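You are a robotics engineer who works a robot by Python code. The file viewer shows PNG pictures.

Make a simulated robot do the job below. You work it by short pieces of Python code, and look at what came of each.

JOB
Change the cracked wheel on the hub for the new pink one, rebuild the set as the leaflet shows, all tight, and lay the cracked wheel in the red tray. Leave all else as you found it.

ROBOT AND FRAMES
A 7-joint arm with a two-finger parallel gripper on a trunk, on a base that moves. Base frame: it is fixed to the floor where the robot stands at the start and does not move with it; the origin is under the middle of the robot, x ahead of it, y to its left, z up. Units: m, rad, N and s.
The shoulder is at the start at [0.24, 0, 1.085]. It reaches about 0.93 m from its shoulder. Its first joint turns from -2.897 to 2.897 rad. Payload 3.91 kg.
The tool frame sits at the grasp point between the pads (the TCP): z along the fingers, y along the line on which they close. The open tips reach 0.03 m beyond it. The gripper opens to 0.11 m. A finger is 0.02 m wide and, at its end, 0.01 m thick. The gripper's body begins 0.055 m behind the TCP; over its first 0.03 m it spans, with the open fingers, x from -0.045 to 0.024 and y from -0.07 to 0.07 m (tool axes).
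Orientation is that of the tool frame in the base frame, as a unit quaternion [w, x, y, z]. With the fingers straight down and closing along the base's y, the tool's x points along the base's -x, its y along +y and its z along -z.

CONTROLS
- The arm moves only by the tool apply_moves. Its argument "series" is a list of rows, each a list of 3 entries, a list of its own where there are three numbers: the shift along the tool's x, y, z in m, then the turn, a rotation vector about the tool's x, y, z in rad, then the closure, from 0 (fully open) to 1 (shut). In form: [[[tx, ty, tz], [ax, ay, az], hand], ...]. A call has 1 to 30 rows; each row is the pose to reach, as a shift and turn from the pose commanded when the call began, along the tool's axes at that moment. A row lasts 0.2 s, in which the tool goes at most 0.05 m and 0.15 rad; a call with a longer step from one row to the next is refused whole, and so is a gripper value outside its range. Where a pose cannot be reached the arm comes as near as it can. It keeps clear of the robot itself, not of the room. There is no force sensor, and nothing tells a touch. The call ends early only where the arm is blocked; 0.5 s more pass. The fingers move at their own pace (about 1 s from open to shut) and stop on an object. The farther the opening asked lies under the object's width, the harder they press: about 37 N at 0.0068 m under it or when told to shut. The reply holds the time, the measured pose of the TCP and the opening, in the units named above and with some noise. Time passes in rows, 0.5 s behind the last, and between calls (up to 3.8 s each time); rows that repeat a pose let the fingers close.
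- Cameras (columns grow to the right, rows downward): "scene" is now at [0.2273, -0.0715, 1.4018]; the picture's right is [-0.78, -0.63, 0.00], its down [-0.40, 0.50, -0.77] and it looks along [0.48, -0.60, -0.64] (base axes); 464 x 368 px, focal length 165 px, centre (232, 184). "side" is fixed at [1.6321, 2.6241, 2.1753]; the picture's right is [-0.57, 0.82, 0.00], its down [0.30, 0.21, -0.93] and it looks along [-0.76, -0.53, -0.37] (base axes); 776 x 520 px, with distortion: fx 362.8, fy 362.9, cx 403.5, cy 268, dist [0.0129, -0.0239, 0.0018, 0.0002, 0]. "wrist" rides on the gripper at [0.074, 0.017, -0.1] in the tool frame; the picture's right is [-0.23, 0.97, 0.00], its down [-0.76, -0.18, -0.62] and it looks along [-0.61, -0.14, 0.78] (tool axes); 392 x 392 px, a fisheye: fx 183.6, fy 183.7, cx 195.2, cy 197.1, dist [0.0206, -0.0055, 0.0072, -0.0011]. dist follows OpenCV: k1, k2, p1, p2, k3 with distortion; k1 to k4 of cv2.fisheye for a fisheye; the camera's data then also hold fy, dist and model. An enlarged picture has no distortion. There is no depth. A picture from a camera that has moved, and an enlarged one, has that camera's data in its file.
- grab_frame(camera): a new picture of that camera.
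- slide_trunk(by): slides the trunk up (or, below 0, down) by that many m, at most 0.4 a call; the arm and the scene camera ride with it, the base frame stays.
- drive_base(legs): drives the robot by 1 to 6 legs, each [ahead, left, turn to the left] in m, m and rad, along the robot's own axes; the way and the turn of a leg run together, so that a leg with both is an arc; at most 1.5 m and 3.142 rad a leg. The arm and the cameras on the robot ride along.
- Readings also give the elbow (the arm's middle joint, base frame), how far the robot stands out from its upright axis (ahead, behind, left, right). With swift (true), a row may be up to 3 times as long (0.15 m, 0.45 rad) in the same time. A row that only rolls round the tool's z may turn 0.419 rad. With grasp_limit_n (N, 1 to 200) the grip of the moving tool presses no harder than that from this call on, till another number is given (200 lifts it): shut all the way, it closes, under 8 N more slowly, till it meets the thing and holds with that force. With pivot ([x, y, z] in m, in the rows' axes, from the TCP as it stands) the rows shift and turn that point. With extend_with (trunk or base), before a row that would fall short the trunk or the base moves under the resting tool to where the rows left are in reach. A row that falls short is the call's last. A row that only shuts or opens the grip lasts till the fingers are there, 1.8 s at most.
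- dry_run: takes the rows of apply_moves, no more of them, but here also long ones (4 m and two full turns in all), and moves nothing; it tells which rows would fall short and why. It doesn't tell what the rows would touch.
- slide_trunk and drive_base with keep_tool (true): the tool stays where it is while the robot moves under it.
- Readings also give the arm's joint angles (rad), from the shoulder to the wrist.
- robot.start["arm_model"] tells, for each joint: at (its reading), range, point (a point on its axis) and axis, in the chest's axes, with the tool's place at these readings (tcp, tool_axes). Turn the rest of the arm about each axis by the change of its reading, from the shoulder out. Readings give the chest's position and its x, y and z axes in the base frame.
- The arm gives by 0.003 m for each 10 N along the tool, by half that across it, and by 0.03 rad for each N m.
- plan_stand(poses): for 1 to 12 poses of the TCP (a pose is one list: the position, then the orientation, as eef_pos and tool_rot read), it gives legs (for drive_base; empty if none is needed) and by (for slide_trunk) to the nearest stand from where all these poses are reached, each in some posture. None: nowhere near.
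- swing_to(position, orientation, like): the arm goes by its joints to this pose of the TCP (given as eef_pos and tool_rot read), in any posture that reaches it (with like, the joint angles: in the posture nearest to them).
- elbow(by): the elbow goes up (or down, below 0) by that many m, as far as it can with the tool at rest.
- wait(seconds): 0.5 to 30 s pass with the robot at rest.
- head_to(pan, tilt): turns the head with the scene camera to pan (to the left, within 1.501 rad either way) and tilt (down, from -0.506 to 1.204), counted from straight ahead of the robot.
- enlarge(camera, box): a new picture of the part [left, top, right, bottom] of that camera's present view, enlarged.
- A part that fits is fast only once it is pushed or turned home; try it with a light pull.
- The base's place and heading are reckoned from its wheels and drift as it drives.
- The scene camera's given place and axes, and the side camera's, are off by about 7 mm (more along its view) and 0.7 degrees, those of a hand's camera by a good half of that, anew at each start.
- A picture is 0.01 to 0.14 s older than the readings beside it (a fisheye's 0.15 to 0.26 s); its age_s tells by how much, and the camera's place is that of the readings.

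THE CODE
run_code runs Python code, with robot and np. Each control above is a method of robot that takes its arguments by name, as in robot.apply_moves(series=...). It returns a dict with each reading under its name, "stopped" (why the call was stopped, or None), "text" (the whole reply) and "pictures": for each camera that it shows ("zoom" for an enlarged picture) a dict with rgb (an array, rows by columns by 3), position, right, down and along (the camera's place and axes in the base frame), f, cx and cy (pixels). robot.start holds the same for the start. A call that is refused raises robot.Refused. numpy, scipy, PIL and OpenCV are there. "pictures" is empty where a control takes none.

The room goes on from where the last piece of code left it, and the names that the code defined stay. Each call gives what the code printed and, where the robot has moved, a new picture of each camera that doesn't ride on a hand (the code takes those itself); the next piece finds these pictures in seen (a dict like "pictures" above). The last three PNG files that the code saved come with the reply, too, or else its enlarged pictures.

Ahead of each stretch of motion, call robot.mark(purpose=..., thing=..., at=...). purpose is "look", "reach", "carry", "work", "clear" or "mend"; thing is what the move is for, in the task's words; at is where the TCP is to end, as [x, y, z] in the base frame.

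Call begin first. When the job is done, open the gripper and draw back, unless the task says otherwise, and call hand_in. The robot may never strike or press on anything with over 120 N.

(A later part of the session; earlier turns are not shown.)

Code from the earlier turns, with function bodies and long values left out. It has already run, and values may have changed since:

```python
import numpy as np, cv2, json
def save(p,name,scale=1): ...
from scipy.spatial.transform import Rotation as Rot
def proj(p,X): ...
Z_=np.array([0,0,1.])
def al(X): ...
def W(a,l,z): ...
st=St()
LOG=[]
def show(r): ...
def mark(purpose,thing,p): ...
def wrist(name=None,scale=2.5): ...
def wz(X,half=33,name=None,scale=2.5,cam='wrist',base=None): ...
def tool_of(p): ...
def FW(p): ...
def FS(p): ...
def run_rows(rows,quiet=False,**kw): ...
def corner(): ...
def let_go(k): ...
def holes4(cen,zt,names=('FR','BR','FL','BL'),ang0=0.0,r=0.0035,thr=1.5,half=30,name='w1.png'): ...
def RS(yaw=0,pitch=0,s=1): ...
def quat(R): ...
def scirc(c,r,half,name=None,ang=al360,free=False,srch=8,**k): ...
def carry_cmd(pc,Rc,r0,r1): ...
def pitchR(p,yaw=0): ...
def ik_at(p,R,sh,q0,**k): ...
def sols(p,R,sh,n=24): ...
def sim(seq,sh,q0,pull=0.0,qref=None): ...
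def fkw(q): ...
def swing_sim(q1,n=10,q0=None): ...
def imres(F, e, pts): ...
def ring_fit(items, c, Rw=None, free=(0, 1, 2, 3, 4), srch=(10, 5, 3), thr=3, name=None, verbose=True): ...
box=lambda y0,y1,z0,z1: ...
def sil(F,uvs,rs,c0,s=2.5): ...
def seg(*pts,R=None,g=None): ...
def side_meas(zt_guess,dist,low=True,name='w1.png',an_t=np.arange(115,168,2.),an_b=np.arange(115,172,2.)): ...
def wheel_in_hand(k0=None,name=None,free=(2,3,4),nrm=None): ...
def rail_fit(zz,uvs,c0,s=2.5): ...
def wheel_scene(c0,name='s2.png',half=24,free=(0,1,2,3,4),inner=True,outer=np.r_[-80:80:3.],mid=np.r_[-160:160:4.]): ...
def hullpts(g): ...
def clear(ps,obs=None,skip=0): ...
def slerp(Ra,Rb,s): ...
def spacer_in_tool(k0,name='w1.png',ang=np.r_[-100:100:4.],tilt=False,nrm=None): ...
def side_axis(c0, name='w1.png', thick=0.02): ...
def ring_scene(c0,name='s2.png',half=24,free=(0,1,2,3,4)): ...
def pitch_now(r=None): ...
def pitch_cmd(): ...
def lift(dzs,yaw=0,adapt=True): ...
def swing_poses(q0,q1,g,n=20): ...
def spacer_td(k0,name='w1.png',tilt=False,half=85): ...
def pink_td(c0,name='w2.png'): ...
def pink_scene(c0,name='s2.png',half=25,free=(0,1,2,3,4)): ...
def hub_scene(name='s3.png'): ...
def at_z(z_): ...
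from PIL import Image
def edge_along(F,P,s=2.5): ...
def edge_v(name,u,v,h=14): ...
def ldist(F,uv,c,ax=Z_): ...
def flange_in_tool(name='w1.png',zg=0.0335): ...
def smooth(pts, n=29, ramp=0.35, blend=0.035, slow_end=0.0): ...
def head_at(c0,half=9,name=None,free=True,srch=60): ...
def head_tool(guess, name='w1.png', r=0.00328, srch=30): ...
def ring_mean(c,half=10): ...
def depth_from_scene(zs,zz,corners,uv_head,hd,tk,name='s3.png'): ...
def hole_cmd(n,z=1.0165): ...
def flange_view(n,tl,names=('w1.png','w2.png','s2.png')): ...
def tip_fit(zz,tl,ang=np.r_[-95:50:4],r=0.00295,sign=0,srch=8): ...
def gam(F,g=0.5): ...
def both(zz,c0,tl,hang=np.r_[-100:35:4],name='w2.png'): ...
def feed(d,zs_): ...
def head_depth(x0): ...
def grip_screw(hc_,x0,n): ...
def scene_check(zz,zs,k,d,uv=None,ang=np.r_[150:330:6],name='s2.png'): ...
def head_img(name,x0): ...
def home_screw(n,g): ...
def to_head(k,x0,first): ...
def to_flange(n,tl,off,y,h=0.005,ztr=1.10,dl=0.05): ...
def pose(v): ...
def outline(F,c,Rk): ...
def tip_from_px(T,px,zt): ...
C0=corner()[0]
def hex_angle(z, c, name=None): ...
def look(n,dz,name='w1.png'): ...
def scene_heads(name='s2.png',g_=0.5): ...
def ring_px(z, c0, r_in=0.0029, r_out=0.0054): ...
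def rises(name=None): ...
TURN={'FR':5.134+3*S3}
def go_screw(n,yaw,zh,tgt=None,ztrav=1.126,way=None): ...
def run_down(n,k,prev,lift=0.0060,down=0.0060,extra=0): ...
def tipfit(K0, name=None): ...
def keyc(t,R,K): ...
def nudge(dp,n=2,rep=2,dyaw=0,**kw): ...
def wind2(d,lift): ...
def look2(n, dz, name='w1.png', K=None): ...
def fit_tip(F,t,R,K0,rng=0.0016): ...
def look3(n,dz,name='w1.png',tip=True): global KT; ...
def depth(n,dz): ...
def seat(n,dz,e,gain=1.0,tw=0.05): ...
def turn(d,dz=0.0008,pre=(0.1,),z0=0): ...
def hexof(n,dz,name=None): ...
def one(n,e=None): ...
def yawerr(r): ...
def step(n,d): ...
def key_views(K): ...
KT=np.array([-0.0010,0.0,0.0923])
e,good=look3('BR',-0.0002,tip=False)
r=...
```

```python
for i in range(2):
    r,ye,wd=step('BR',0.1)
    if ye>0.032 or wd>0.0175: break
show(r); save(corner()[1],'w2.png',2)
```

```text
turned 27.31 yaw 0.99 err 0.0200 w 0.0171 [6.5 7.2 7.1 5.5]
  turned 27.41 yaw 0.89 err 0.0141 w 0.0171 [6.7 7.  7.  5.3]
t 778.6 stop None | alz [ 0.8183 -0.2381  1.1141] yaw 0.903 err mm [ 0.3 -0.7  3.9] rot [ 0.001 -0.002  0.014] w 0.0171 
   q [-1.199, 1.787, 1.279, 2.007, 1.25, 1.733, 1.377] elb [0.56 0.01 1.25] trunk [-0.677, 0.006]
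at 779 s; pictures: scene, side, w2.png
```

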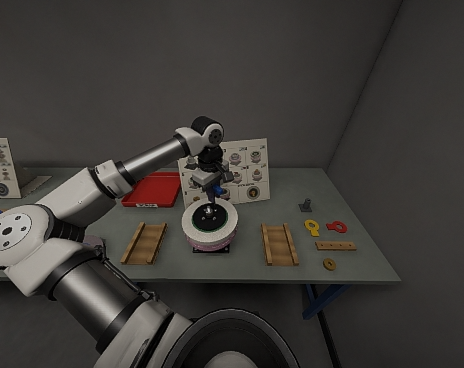

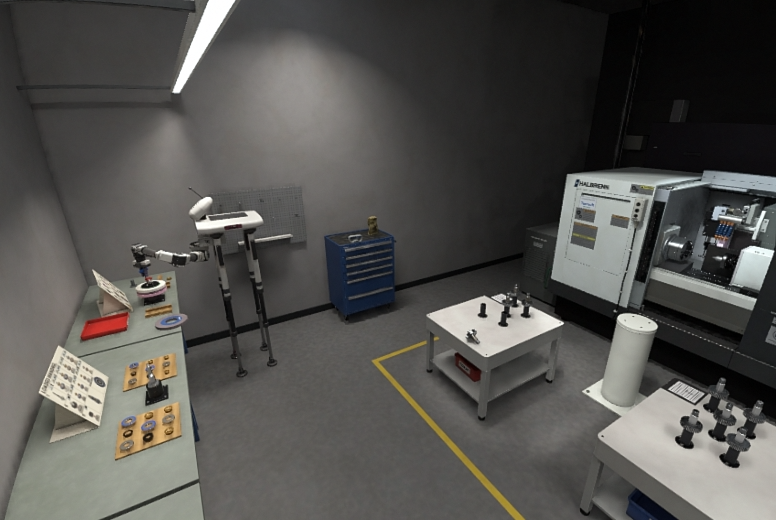

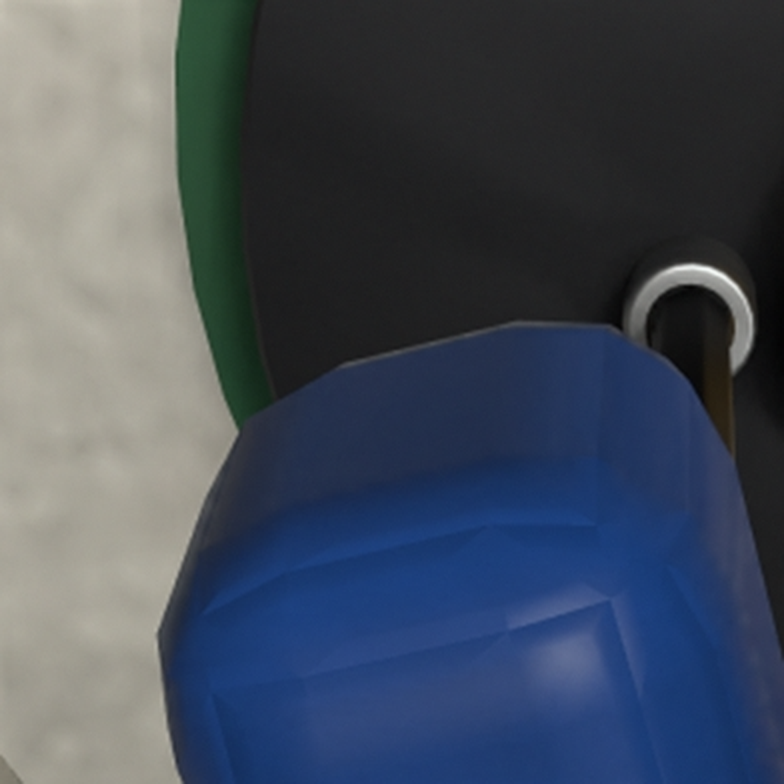

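```python
rows=[[[0,0,0],[0,0,-0.03],1.0],[[0,0,-0.002],[0,0,-0.045],1.0],[[0,0,-0.005],[0,0,-0.05],1.0],[[0,0,-0.008],[0,0,-0.05],1.0]]+[[[0,0,-0.0098],[0,0,-0.05],1.0]]*3
r=run_rows(rows); st.yaw+=0.05
hexof('BR',-0.0003,'h1.png'); print('key corner',(np.degrees(st.yaw)+90)%60,(corner()[0]-C0).round(1)); print(rises('s1.png'))
```

```text
t 780.0 stop None | alz [ 0.8188 -0.2375  1.1134] yaw 0.946 err mm [ 0.8 -0.  -6.6] rot [-0.007  0.005  0.007] w 0.0171 
   q [-1.201, 1.792, 1.281, 2.004, 1.239, 1.731, 1.337] elb [0.56 0.01 1.25] trunk [-0.677, 0.006]
BR corner 32.0 fit 0.01/45 start yaws [np.float64(4.224), np.float64(5.271)]
key corner 23.766167018889576 [7.  7.2 7.3 5.1]
{'FR': (0.1, 0.13, 96), 'BL': (0.51, 0.0, 68), 'FL': (0.35, 0.12, 95), 'BR': (-0.23, -0.08, 107)}
at 780 s; pictures: scene, side, h1.png, s1.png
```

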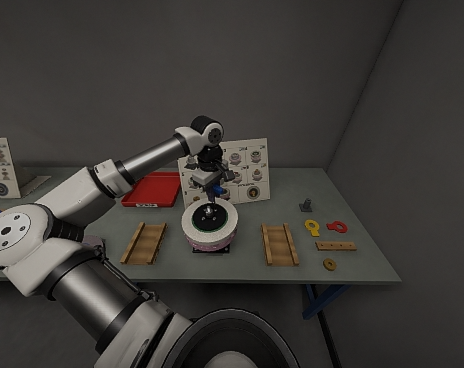

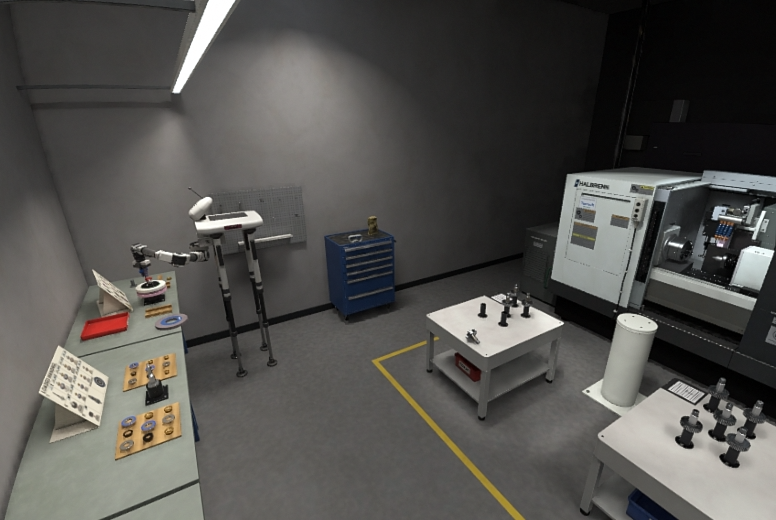

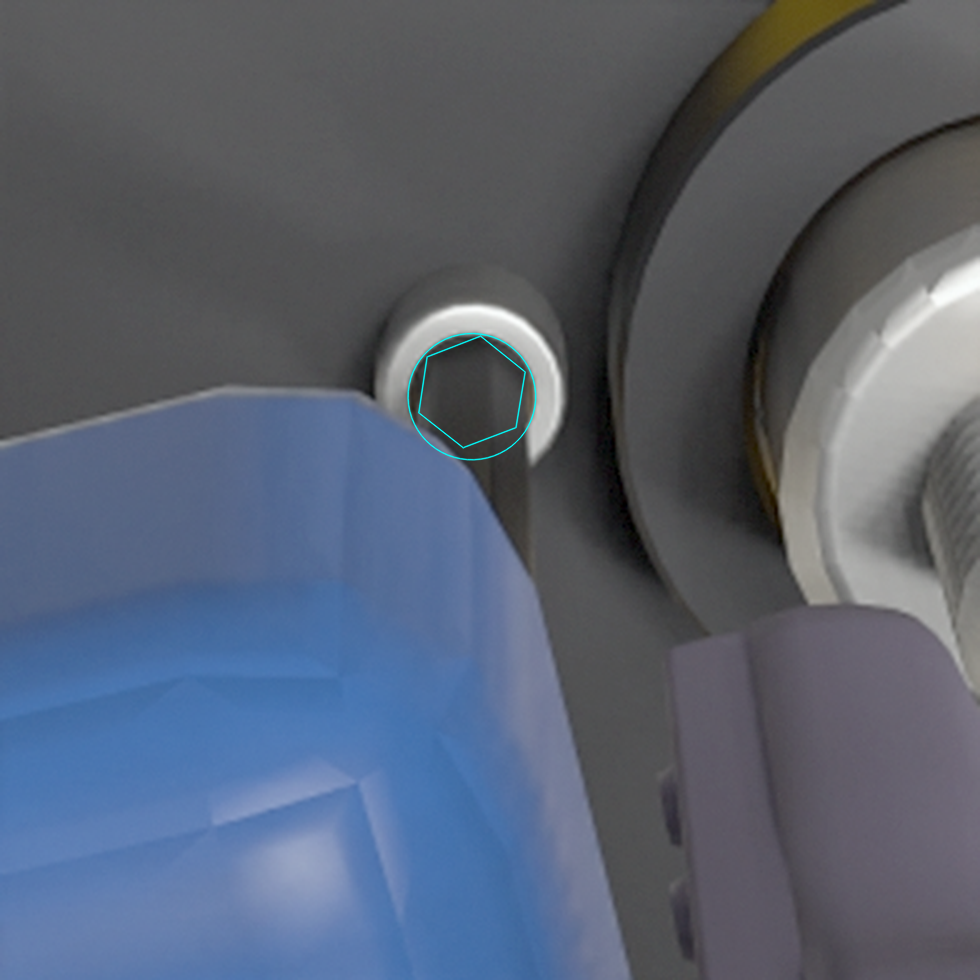

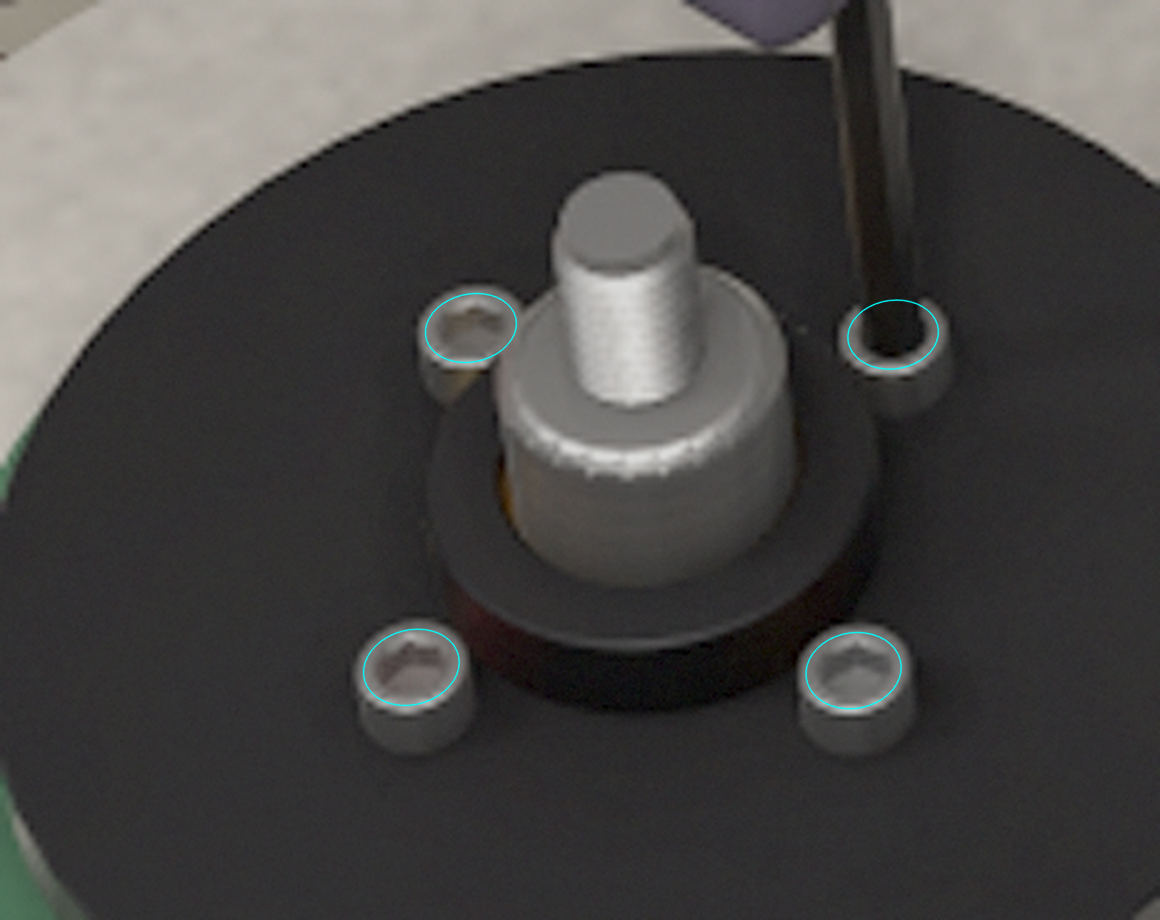

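```python
w=wrist(); t,R=tool_of(w); c=t+R@KT+Z_*0.0025
ims=[]
for i in range(6):
    z=wz(c,8); ims.append(FW(z)['rgb'].astype(float))
F=FW(z); m=np.mean(ims,0).mean(2); u,v=proj(F,c)[0].astype(int)
crop=m[v-48:v+48,u-48:u+48]; print(np.percentile(crop,[1,10,30,50]))
out=np.clip((crop-np.percentile(crop,1))/25,0,1)**0.8*255
Image.fromarray(out.astype(np.uint8)).resize((864,864),Image.BICUBIC).save('w1.png')
ims=[]
for i in range(6):
    z=wz(c,5,cam='scene'); ims.append(z['rgb'].astype(float))
F=FS(z); m=np.mean(ims,0).mean(2); u,v=proj(F,c+W(0.0014,0.0015,-0.0009))[0].astype(int)
crop=m[v-36:v+36,u-36:u+36]; out=np.clip((crop-np.percentile(crop,1))/40,0,1)**0.8*255
Image.fromarray(out.astype(np.uint8)).resize((864,864),Image.BICUBIC).save('s1.png')
```

```text
[11.8889 18.     24.9444 37.4444]
at 780 s; pictures: w1.png, s1.png
```

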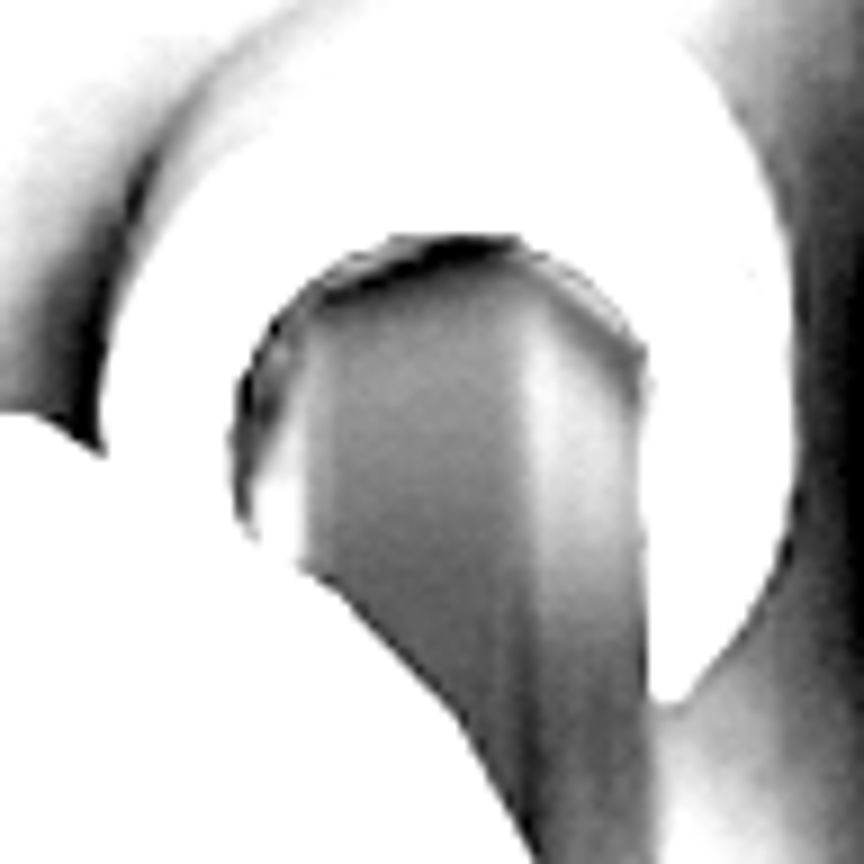

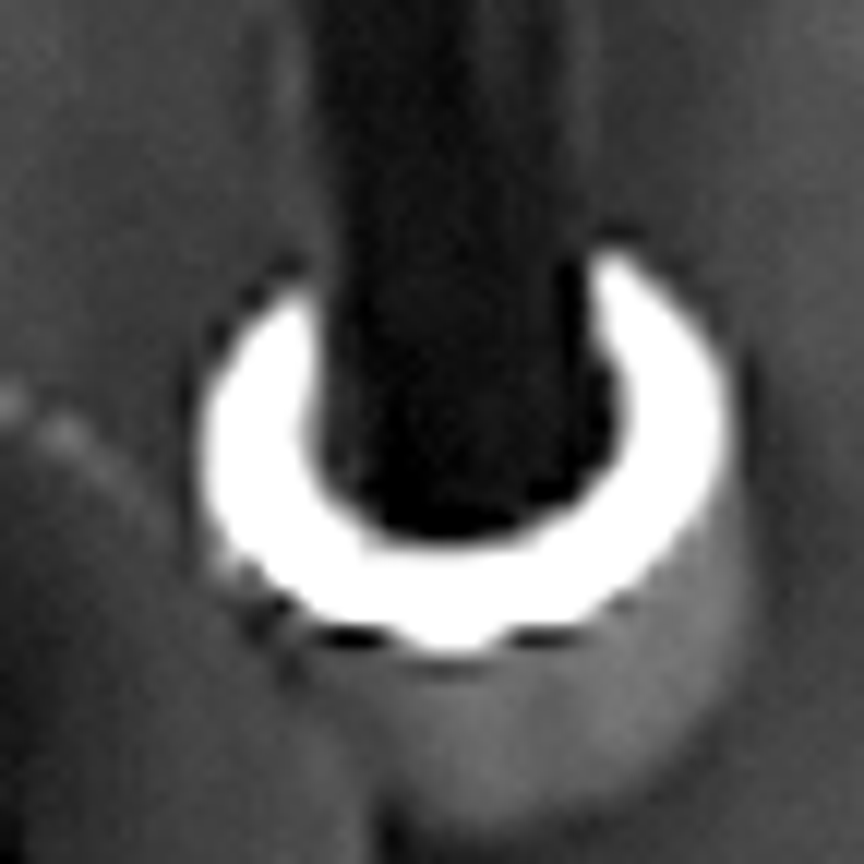

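```python
prev=None
for i,(p,R,r) in enumerate(LOG):
    if 'tool_rot' not in r: continue
    Rm=Rot.from_quat(np.roll(r['tool_rot'],-1)).as_matrix(); rv=Rot.from_matrix(Rm@R.T).as_rotvec()
    if 0.016<r['gripper_width']<0.024 and r['time']<330 and p[2]>1.09:
        print(i,'t %.1f'%r['time'],np.round(al(p),4),'q7 %.3f'%r['joint angles'][6],'yawerr %.4f'%rv[2],'z err %.1f'%((r['eef_pos'][2]-p[2])*1000),'w %.4f'%r['gripper_width'])
```

```text
27 t 113.7 [ 0.7784 -0.2416  1.1287] q7 2.731 yawerr -0.0020 z err 0.5 w 0.0172
28 t 114.8 [ 0.7784 -0.2423  1.1117] q7 2.730 yawerr -0.0020 z err 1.5 w 0.0172
29 t 115.7 [ 0.7779 -0.2427  1.1073] q7 2.726 yawerr -0.0002 z err 3.8 w 0.0172
30 t 116.2 [ 0.7783 -0.2424  1.1073] q7 2.730 yawerr -0.0020 z err 3.7 w 0.0172
31 t 117.3 [ 0.7783 -0.2424  1.1073] q7 2.499 yawerr -0.0089 z err 5.4 w 0.0172
32 t 118.7 [ 0.7783 -0.2424  1.1073] q7 1.735 yawerr 0.0015 z err 0.4 w 0.0171
33 t 121.5 [ 0.7783 -0.2424  1.1078] q7 -2.438 yawerr 0.0048 z err 1.5 w 0.0171
34 t 125.1 [ 0.7783 -0.2424  1.1138] q7 2.723 yawerr -0.0020 z err 2.0 w 0.0171
35 t 129.0 [ 0.7783 -0.2424  1.1086] q7 -2.440 yawerr 0.0020 z err 2.1 w 0.0171
36 t 132.9 [ 0.7783 -0.2424  1.1146] q7 2.737 yawerr -0.0002 z err 0.3 w 0.0171
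37 t 136.7 [ 0.7783 -0.2424  1.1094] q7 -2.443 yawerr -0.0008 z err 2.0 w 0.0171
38 t 140.4 [ 0.7783 -0.2424  1.1154] q7 2.737 yawerr 0.0025 z err 0.8 w 0.0171
39 t 144.2 [ 0.7788 -0.2425  1.1109] q7 -2.438 yawerr 0.0003 z err 0.9 w 0.0171
40 t 148.1 [ 0.7788 -0.2425  1.1169] q7 2.723 yawerr 0.0007 z err 0.8 w 0.0171
41 t 151.8 [ 0.7788 -0.2425  1.1111] q7 -2.436 yawerr -0.0052 z err 5.6 w 0.0171
42 t 155.3 [ 0.7788 -0.2425  1.1171] q7 2.735 yawerr 0.0025 z err 1.7 w 0.0171
43 t 159.1 [ 0.7788 -0.2425  1.1151] q7 -2.438 yawerr -0.0041 z err -0.2 w 0.0171
44 t 160.1 [ 0.7788 -0.2425  1.1271] q7 -2.433 yawerr -0.0041 z err 1.9 w 0.0171
45 t 163.5 [ 0.7788 -0.2425  1.1221] q7 2.728 yawerr -0.0020 z err 1.5 w 0.0171
46 t 167.4 [ 0.7785 -0.2424  1.1157] q7 -2.428 yawerr -0.0024 z err 0.8 w 0.0171
47 t 168.5 [ 0.7785 -0.2424  1.1277] q7 -2.417 yawerr -0.0052 z err 2.1 w 0.0171
48 t 172.5 [ 0.7784 -0.2042  1.1179] q7 2.836 yawerr -0.0038 z err 0.9 w 0.0171
49 t 176.5 [ 0.7778 -0.2039  1.1117] q7 -2.340 yawerr 0.0003 z err 1.3 w 0.0171
50 t 180.4 [ 0.7778 -0.2039  1.1185] q7 2.827 yawerr -0.0020 z err 1.5 w 0.0171
51 t 184.1 [ 0.7781 -0.2036  1.1124] q7 -2.318 yawerr 0.0020 z err 2.6 w 0.0171
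52 t 188.0 [ 0.7781 -0.2036  1.1192] q7 2.841 yawerr -0.0047 z err 1.1 w 0.0171
53 t 191.8 [ 0.7783 -0.2034  1.1133] q7 -2.320 yawerr -0.0041 z err 2.1 w 0.0171
54 t 195.7 [ 0.7783 -0.2034  1.1201] q7 2.838 yawerr -0.0020 z err 0.9 w 0.0171
55 t 199.4 [ 0.7782 -0.204   1.114 ] q7 -2.335 yawerr -0.0041 z err 4.1 w 0.0171
56 t 203.2 [ 0.7782 -0.204   1.1208] q7 2.845 yawerr 0.0007 z err -0.5 w 0.0171
57 t 207.2 [ 0.7782 -0.2042  1.1149] q7 -2.676 yawerr -0.0018 z err 3.0 w 0.0171
58 t 211.2 [ 0.7782 -0.2042  1.1149] q7 -2.681 yawerr 0.0010 z err 1.4 w 0.0171
59 t 215.8 [ 0.8166 -0.2042  1.1179] q7 2.885 yawerr -0.0047 z err 2.5 w 0.0171
60 t 216.7 [ 0.8138 -0.2023  1.1132] q7 2.887 yawerr -0.0020 z err 6.1 w 0.0171
61 t 217.6 [ 0.8134 -0.2019  1.1207] q7 2.887 yawerr -0.0038 z err 1.0 w 0.0171
62 t 218.6 [ 0.814  -0.2024  1.1161] q7 2.885 yawerr -0.0038 z err 3.5 w 0.0171
63 t 219.9 [ 0.8163 -0.2043  1.1056] q7 2.876 yawerr 0.0007 z err 5.8 w 0.0180
64 t 220.6 [ 0.8163 -0.2043  1.1036] q7 2.875 yawerr 0.0025 z err 3.3 w 0.0180
65 t 221.5 [ 0.8163 -0.2043  1.1061] q7 2.875 yawerr 0.0025 z err 0.4 w 0.0170
66 t 225.5 [ 0.8163 -0.2043  1.1055] q7 -2.293 yawerr -0.0024 z err 2.7 w 0.0170
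67 t 229.4 [ 0.8163 -0.2043  1.1123] q7 2.876 yawerr 0.0007 z err -0.5 w 0.0170
68 t 233.1 [ 0.8165 -0.2043  1.1062] q7 -2.300 yawerr 0.0031 z err 2.6 w 0.0170
69 t 237.2 [ 0.8165 -0.2043  1.113 ] q7 2.875 yawerr -0.0002 z err 0.2 w 0.0170
70 t 240.9 [ 0.8168 -0.2042  1.107 ] q7 -2.300 yawerr -0.0024 z err 1.7 w 0.0170
71 t 244.8 [ 0.8168 -0.2042  1.1138] q7 2.875 yawerr -0.0047 z err 0.3 w 0.0170
72 t 248.7 [ 0.8174 -0.2051  1.1079] q7 -2.302 yawerr 0.0003 z err 3.8 w 0.0171
73 t 252.8 [ 0.8174 -0.2051  1.1147] q7 2.869 yawerr 0.0007 z err 1.8 w 0.0170
74 t 256.9 [ 0.8171 -0.204   1.1086] q7 -2.649 yawerr -0.0018 z err 4.6 w 0.0170
75 t 258.2 [ 0.8171 -0.204   1.1176] q7 -2.628 yawerr 0.0041 z err 0.6 w 0.0170
76 t 262.3 [ 0.8164 -0.2418  1.1117] q7 2.782 yawerr 0.0025 z err 0.3 w 0.0170
77 t 266.4 [ 0.8158 -0.2413  1.1055] q7 -2.393 yawerr -0.0024 z err 1.8 w 0.0170
78 t 270.5 [ 0.8158 -0.2413  1.1123] q7 2.782 yawerr 0.0025 z err 1.4 w 0.0170
79 t 274.3 [ 0.8156 -0.2413  1.106 ] q7 -2.398 yawerr 0.0003 z err 1.9 w 0.0170
80 t 278.2 [ 0.8156 -0.2413  1.1128] q7 2.784 yawerr -0.0020 z err 1.9 w 0.0170
81 t 282.0 [ 0.8164 -0.2415  1.107 ] q7 -2.402 yawerr 0.0031 z err 1.6 w 0.0170
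82 t 285.8 [ 0.8164 -0.2415  1.1138] q7 2.784 yawerr 0.0007 z err 1.7 w 0.0170
83 t 289.6 [ 0.8165 -0.2414  1.1078] q7 -2.402 yawerr 0.0003 z err 1.4 w 0.0170
84 t 293.7 [ 0.8165 -0.2414  1.1146] q7 2.782 yawerr 0.0007 z err 2.1 w 0.0170
85 t 297.8 [ 0.8162 -0.2416  1.1086] q7 -2.740 yawerr -0.0046 z err 1.0 w 0.0170
86 t 301.8 [ 0.8162 -0.2416  1.1086] q7 -2.737 yawerr -0.0046 z err 1.4 w 0.0170
87 t 302.8 [ 0.8162 -0.2416  1.1176] q7 -2.716 yawerr -0.0016 z err 1.0 w 0.0170
at 780 s; pictures: none, as the robot has not moved
```

```python
r=run_rows([[[0,0,0.001],[0,0,-0.05],1.0]]*2); st.yaw+=0.05
print(yawerr(r),(corner()[0]-C0).round(1), depth('BR',-0.0003))
hexof('BR',-0.0003,'h1.png'); print('key corner',(np.degrees(st.yaw)+90)%60)
```

```text
t 780.6 stop None | alz [ 0.8188 -0.2375  1.1135] yaw 0.986 err mm [ 0.8 -0.  -5.5] rot [-0.003  0.003 -0.003] w 0.0171 
   q [-1.203, 1.796, 1.283, 2.004, 1.237, 1.726, 1.3] elb [0.56 0.01 1.25] trunk [-0.677, 0.006]
-0.002842158954229421 [7.  7.2 7.4 5.7] 0.002648839841993267
BR corner 34.0 fit 0.01/45 start yaws [np.float64(4.259), np.float64(5.306)]
key corner 26.630955994543683
at 781 s; pictures: scene, side, h1.png
```

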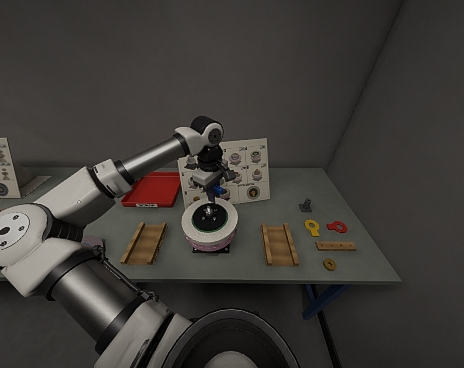

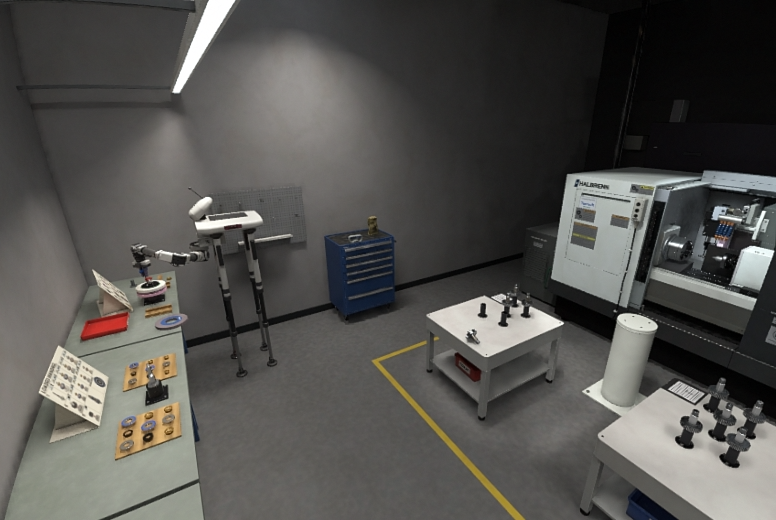

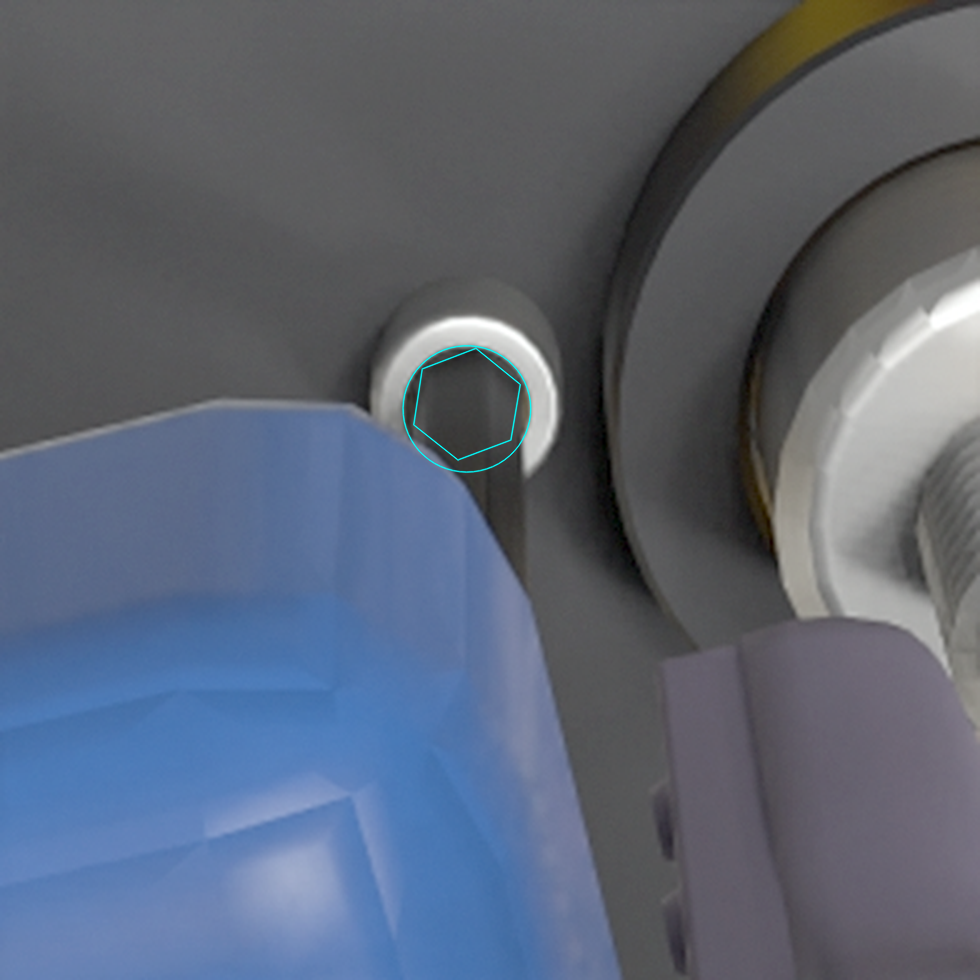

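```python
mark('mend','hex key',st.p)
a=0.0016
rows=[[[x*a,y*a,0],[0,0,0],1.0] for x,y in [(0,1),(0,-1),(0,1),(0,-1),(0,0),(0,0)]]
r=run_rows(rows)
print(yawerr(r),(corner()[0]-C0).round(1), depth('BR',-0.0003))
hexof('BR',-0.0003,'h1.png'); print('key corner',(np.degrees(st.yaw)+90)%60)
```

```text
t 781.8 stop None | alz [ 0.8186 -0.2374  1.1135] yaw 0.992 err mm [ 0.7  0.  -5.5] rot [-0.006  0.001  0.003] w 0.0171 
   q [-1.204, 1.798, 1.281, 2.005, 1.236, 1.726, 1.292] elb [0.56 0.01 1.25] trunk [-0.677, 0.006]
0.003482360557066157 [7.  7.2 7.1 5.8] 0.0025101948622339165
BR corner 34.0 fit 0.01/45 start yaws [np.float64(4.259), np.float64(5.306)]
key corner 26.630955994543683
at 782 s; pictures: scene, side, h1.png
```

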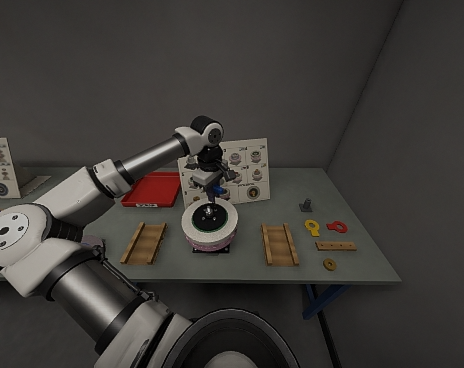

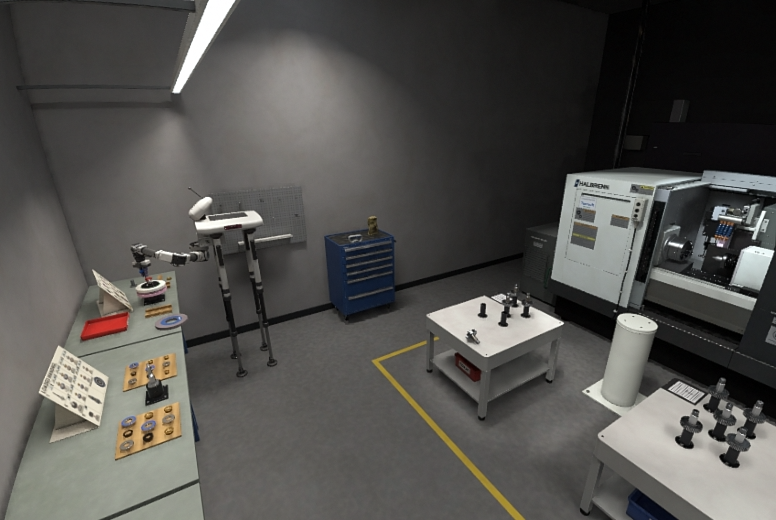

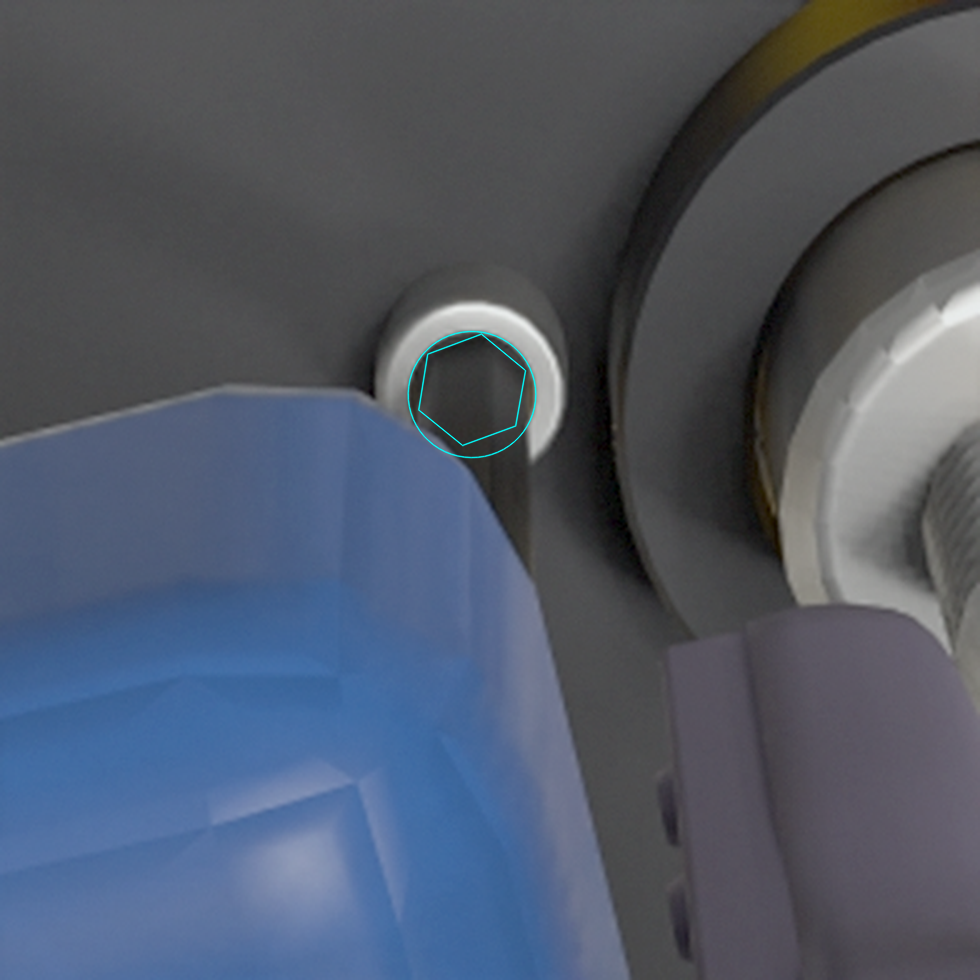

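```python
for i in range(4):
    r=run_rows([[[0,0,0],[0,0,-0.07],1.0]],quiet=True); st.yaw+=0.07
    ze=(r['eef_pos'][2]-st.p[2])*1000
    print('yaw %.3f err %.4f z err %.1f'%(st.yaw,yawerr(r),ze),(corner()[0]-C0).round(1),'depth %.1f'%(1000*depth('BR',-0.0003)))
    if ze>-2: break
hexof('BR',-0.0003,'h1.png'); print('key corner',(np.degrees(st.yaw)+90)%60)
```

```text
yaw 1.058 err -0.0020 z err -3.0 [6.8 7.  7.  6.2] depth 1.6
yaw 1.128 err -0.0037 z err 2.4 [6.6 7.  7.  5.7] depth -4.8
BR corner 8.0 fit 0.10/32 start yaws [np.float64(4.852)]
key corner 34.65236512637523
at 783 s; pictures: scene, side, h1.png
```

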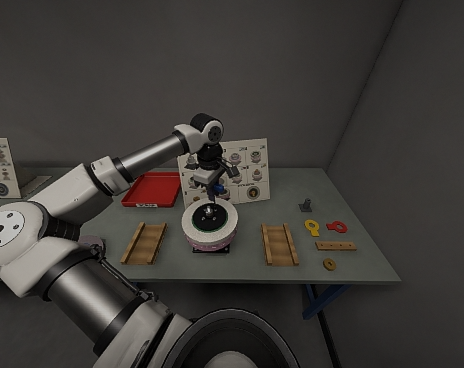

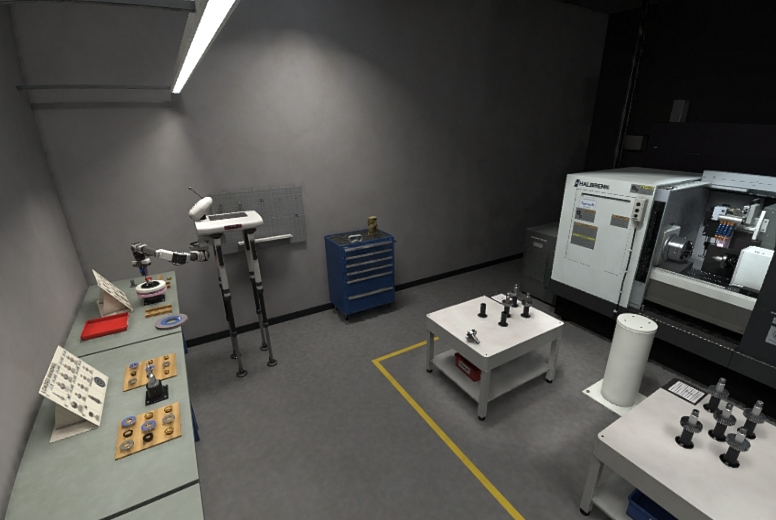

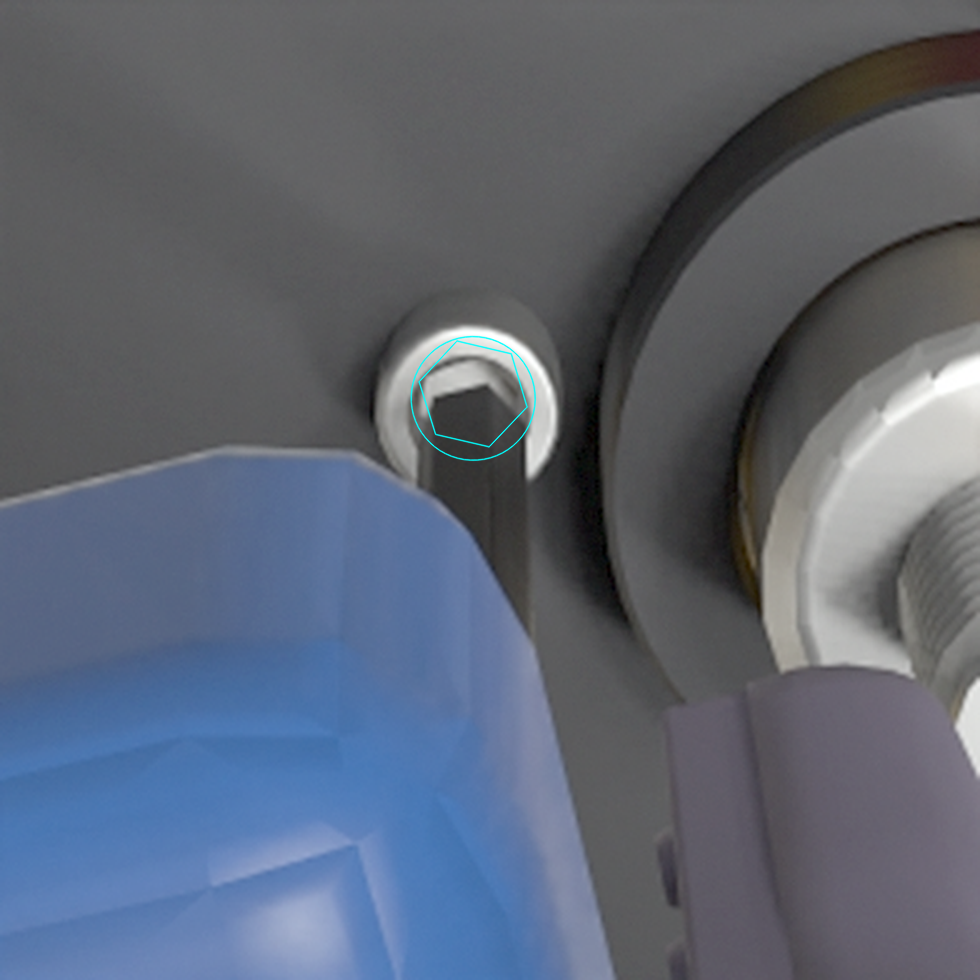

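```python
KT=np.array([-0.0009,-0.0003,0.0926]); ZK=1.1160; TURN['FL']=21.12
mark('work','socket screw',W(0.7797,-0.1998,1.1125))
r=go_screw('FL',4.974,1.1187,tgt=W(0.7797,-0.1998,1.1),ztrav=1.128,way=1)
e,good=look3('FL',0.0005); print(rises('s1.png'))
```

```text
t 787.0 stop None | alz [ 0.7798 -0.1998  1.1199] yaw -1.313 err mm [0.1 0.  1.2] rot [ 0.003  0.001 -0.004] w 0.0171 
   q [-1.41, 1.953, 1.318, 2.091, 1.117, 1.588, -2.555] elb [0.49 0.02 1.31] trunk [-0.677, 0.006]
FL socket-tip mm [-0.42 -0.77 -2.54] fit 0.02/30 white z 1.0097 tip [-1.2 -0.1 92.6] 1.12 slip [7.8 7.2 6.4 3.7] good True
{'FR': (0.21, 0.14, 114), 'BL': (0.47, -0.06, 74), 'FL': (0.31, 0.17, 121), 'BR': (-0.35, -0.06, 93)}
at 787 s; pictures: scene, side, w1.png, s1.png
```

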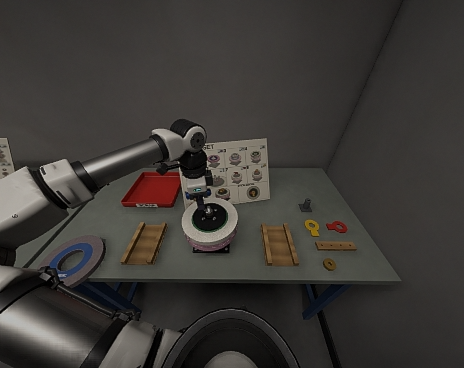

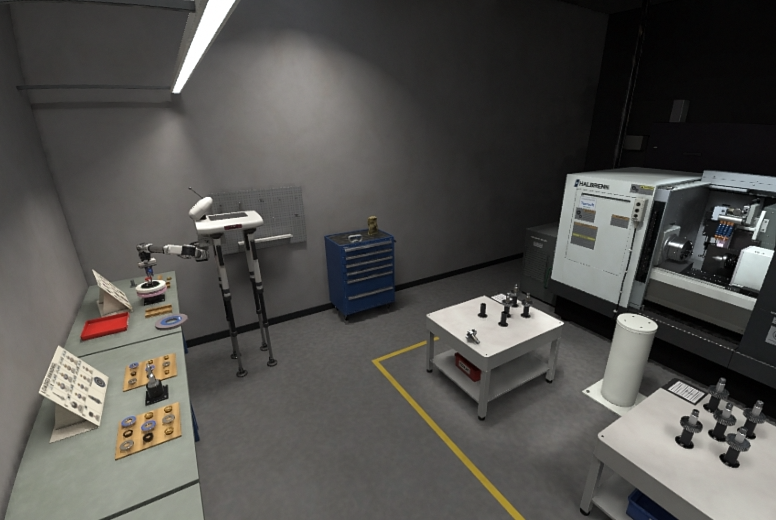

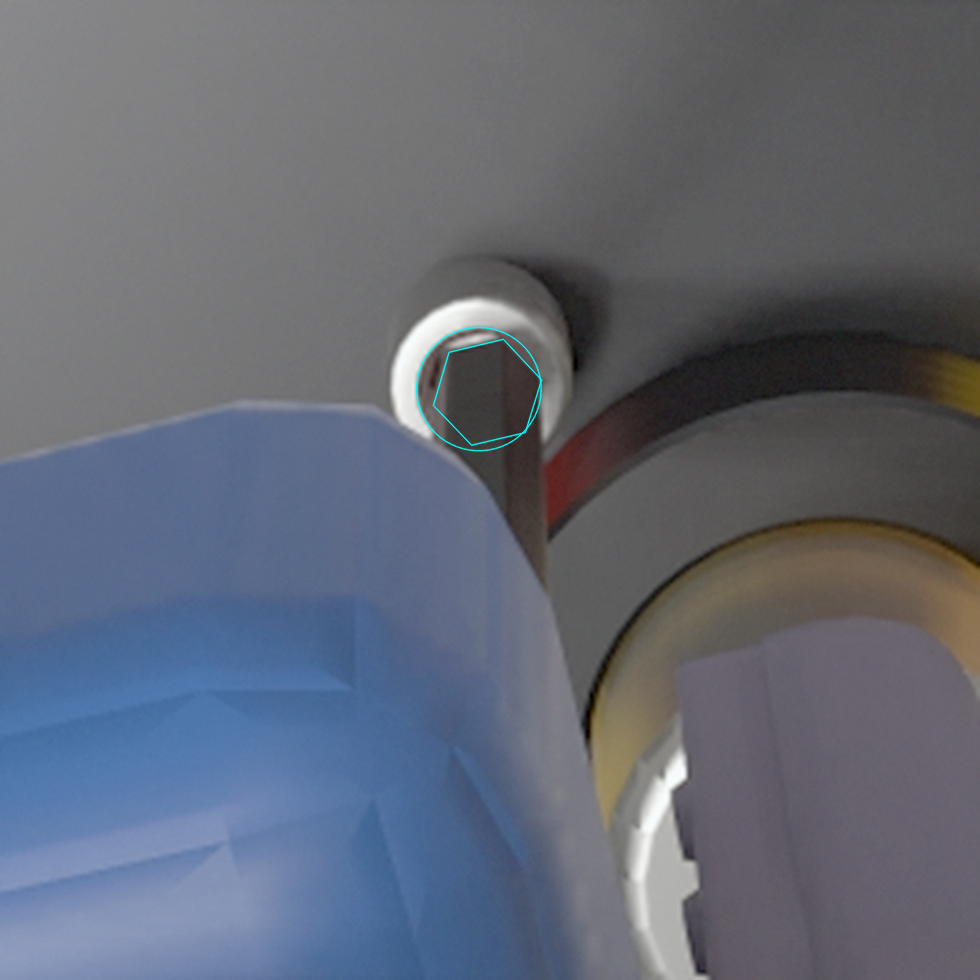

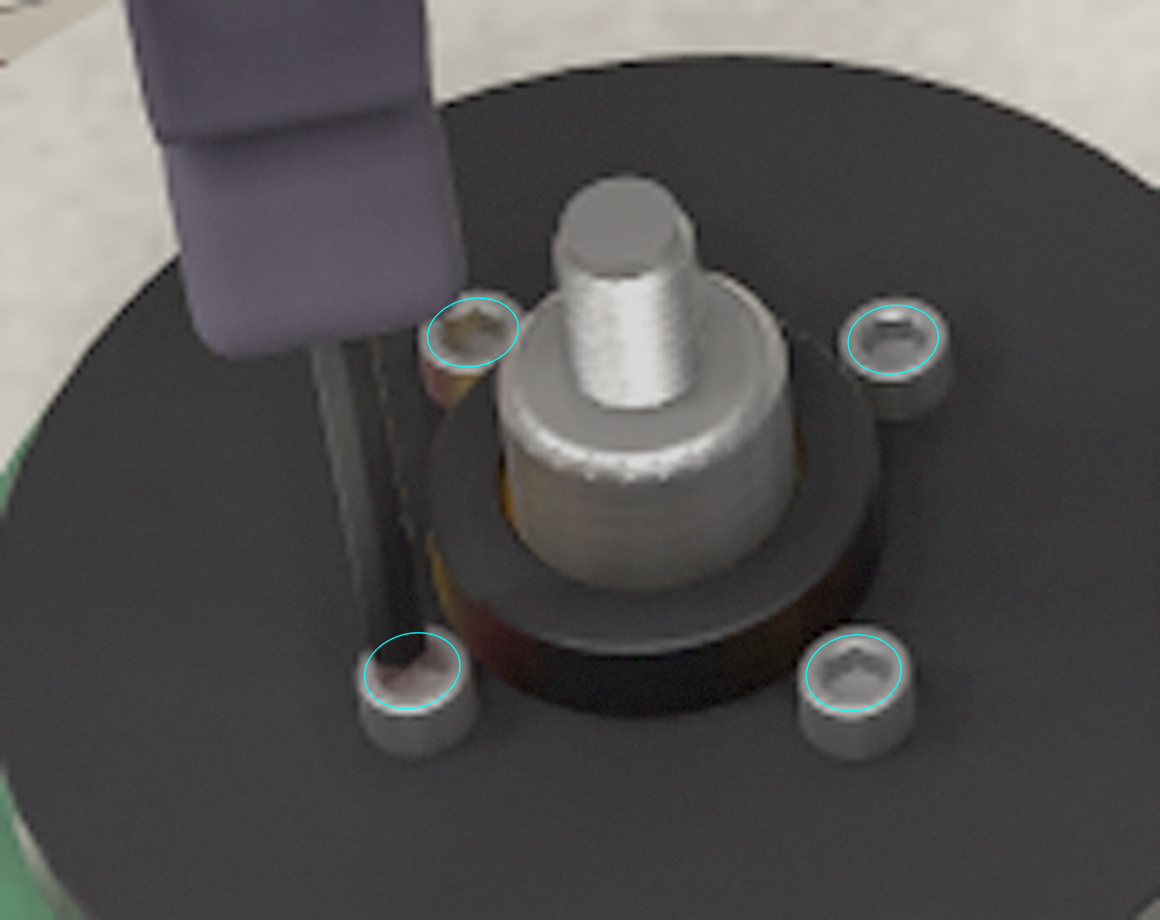

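```python
def turn(d,dz=0.0008,pre=(0.1,),z0=0,cen=0.0):
    s=np.sign(d); pre=list(pre); rest=abs(d)-pre[-1]; n=int(np.ceil(rest/0.415)); a=list(pre)+list(pre[-1]+rest*np.cumsum([1]*n+[0.4])/(n+0.4))
    x,y=float(KT[0]*cen),float(KT[1]*cen)
    r=run_rows([[[x,y,float(z0+dz*v/abs(d))],[0,0,float(-s*v)],1.0] for v in a]); assert not r['stopped']; st.yaw+=d; return r
def half(n,e):
    dz=0.0039-TURN[n]/(2*np.pi)*0.001
    if seat(n,dz,e,gain=0.9)<0.0008: print('not in'); return None,False
    d=np.pi/2-st.yaw; r=turn(d,-d/(2*np.pi)*0.001,cen=0.6); TURN[n]-=d; print('  yaw err %.4f depth %.1f'%(yawerr(r),1000*depth(n,dz+d/(2*np.pi)*0.001)),rises())
    if yawerr(r)>0.008: return None,False
    wind2(np.pi,0.0062); return look3(n,0.0039-TURN[n]/(2*np.pi)*0.001)
e,good=half('FL',e); print(TURN)
```

```text
seated 3.4 mm deep, z err 1.8
t 790.7 stop None | alz [ 0.7786 -0.2006  1.1141] yaw 1.571 err mm [-0.9  0.6  2.3] rot [ 0.001 -0.006  0.   ] w 0.0171 
   q [-1.374, 1.819, 1.264, 2.105, 1.204, 1.696, 0.784] elb [0.5  0.03 1.26] trunk [-0.677, 0.006]
  yaw err 0.0003 depth 2.6 {'FR': (0.27, 0.2, 115), 'BL': (0.38, -0.23, 50), 'FL': (-0.0, 0.2, 140), 'BR': (-0.42, 0.04, 98)}
t 793.5 stop None | alz [ 0.7792 -0.2013  1.12  ] yaw -1.570 err mm [-0.2 -0.1  2. ] rot [ 0.002 -0.001  0.   ] w 0.0171 
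   q [-1.398, 1.908, 1.293, 2.1, 1.145, 1.625, -2.327] elb [0.49 0.02 1.29] trunk [-0.677, 0.006]
FL socket-tip mm [ 0.32  1.46 -1.74] fit 0.02/34 white z 1.0112 tip [-1.  -0.5 92.6] 1.08 slip [7.4 8.  6.7 1.8] good True
{'FR': 20.841963267948966, 'FL': 24.523203673205103, 'BL': 20.891562043547268, 'BR': 27.411562043547278}
at 794 s; pictures: scene, side, w1.png
```

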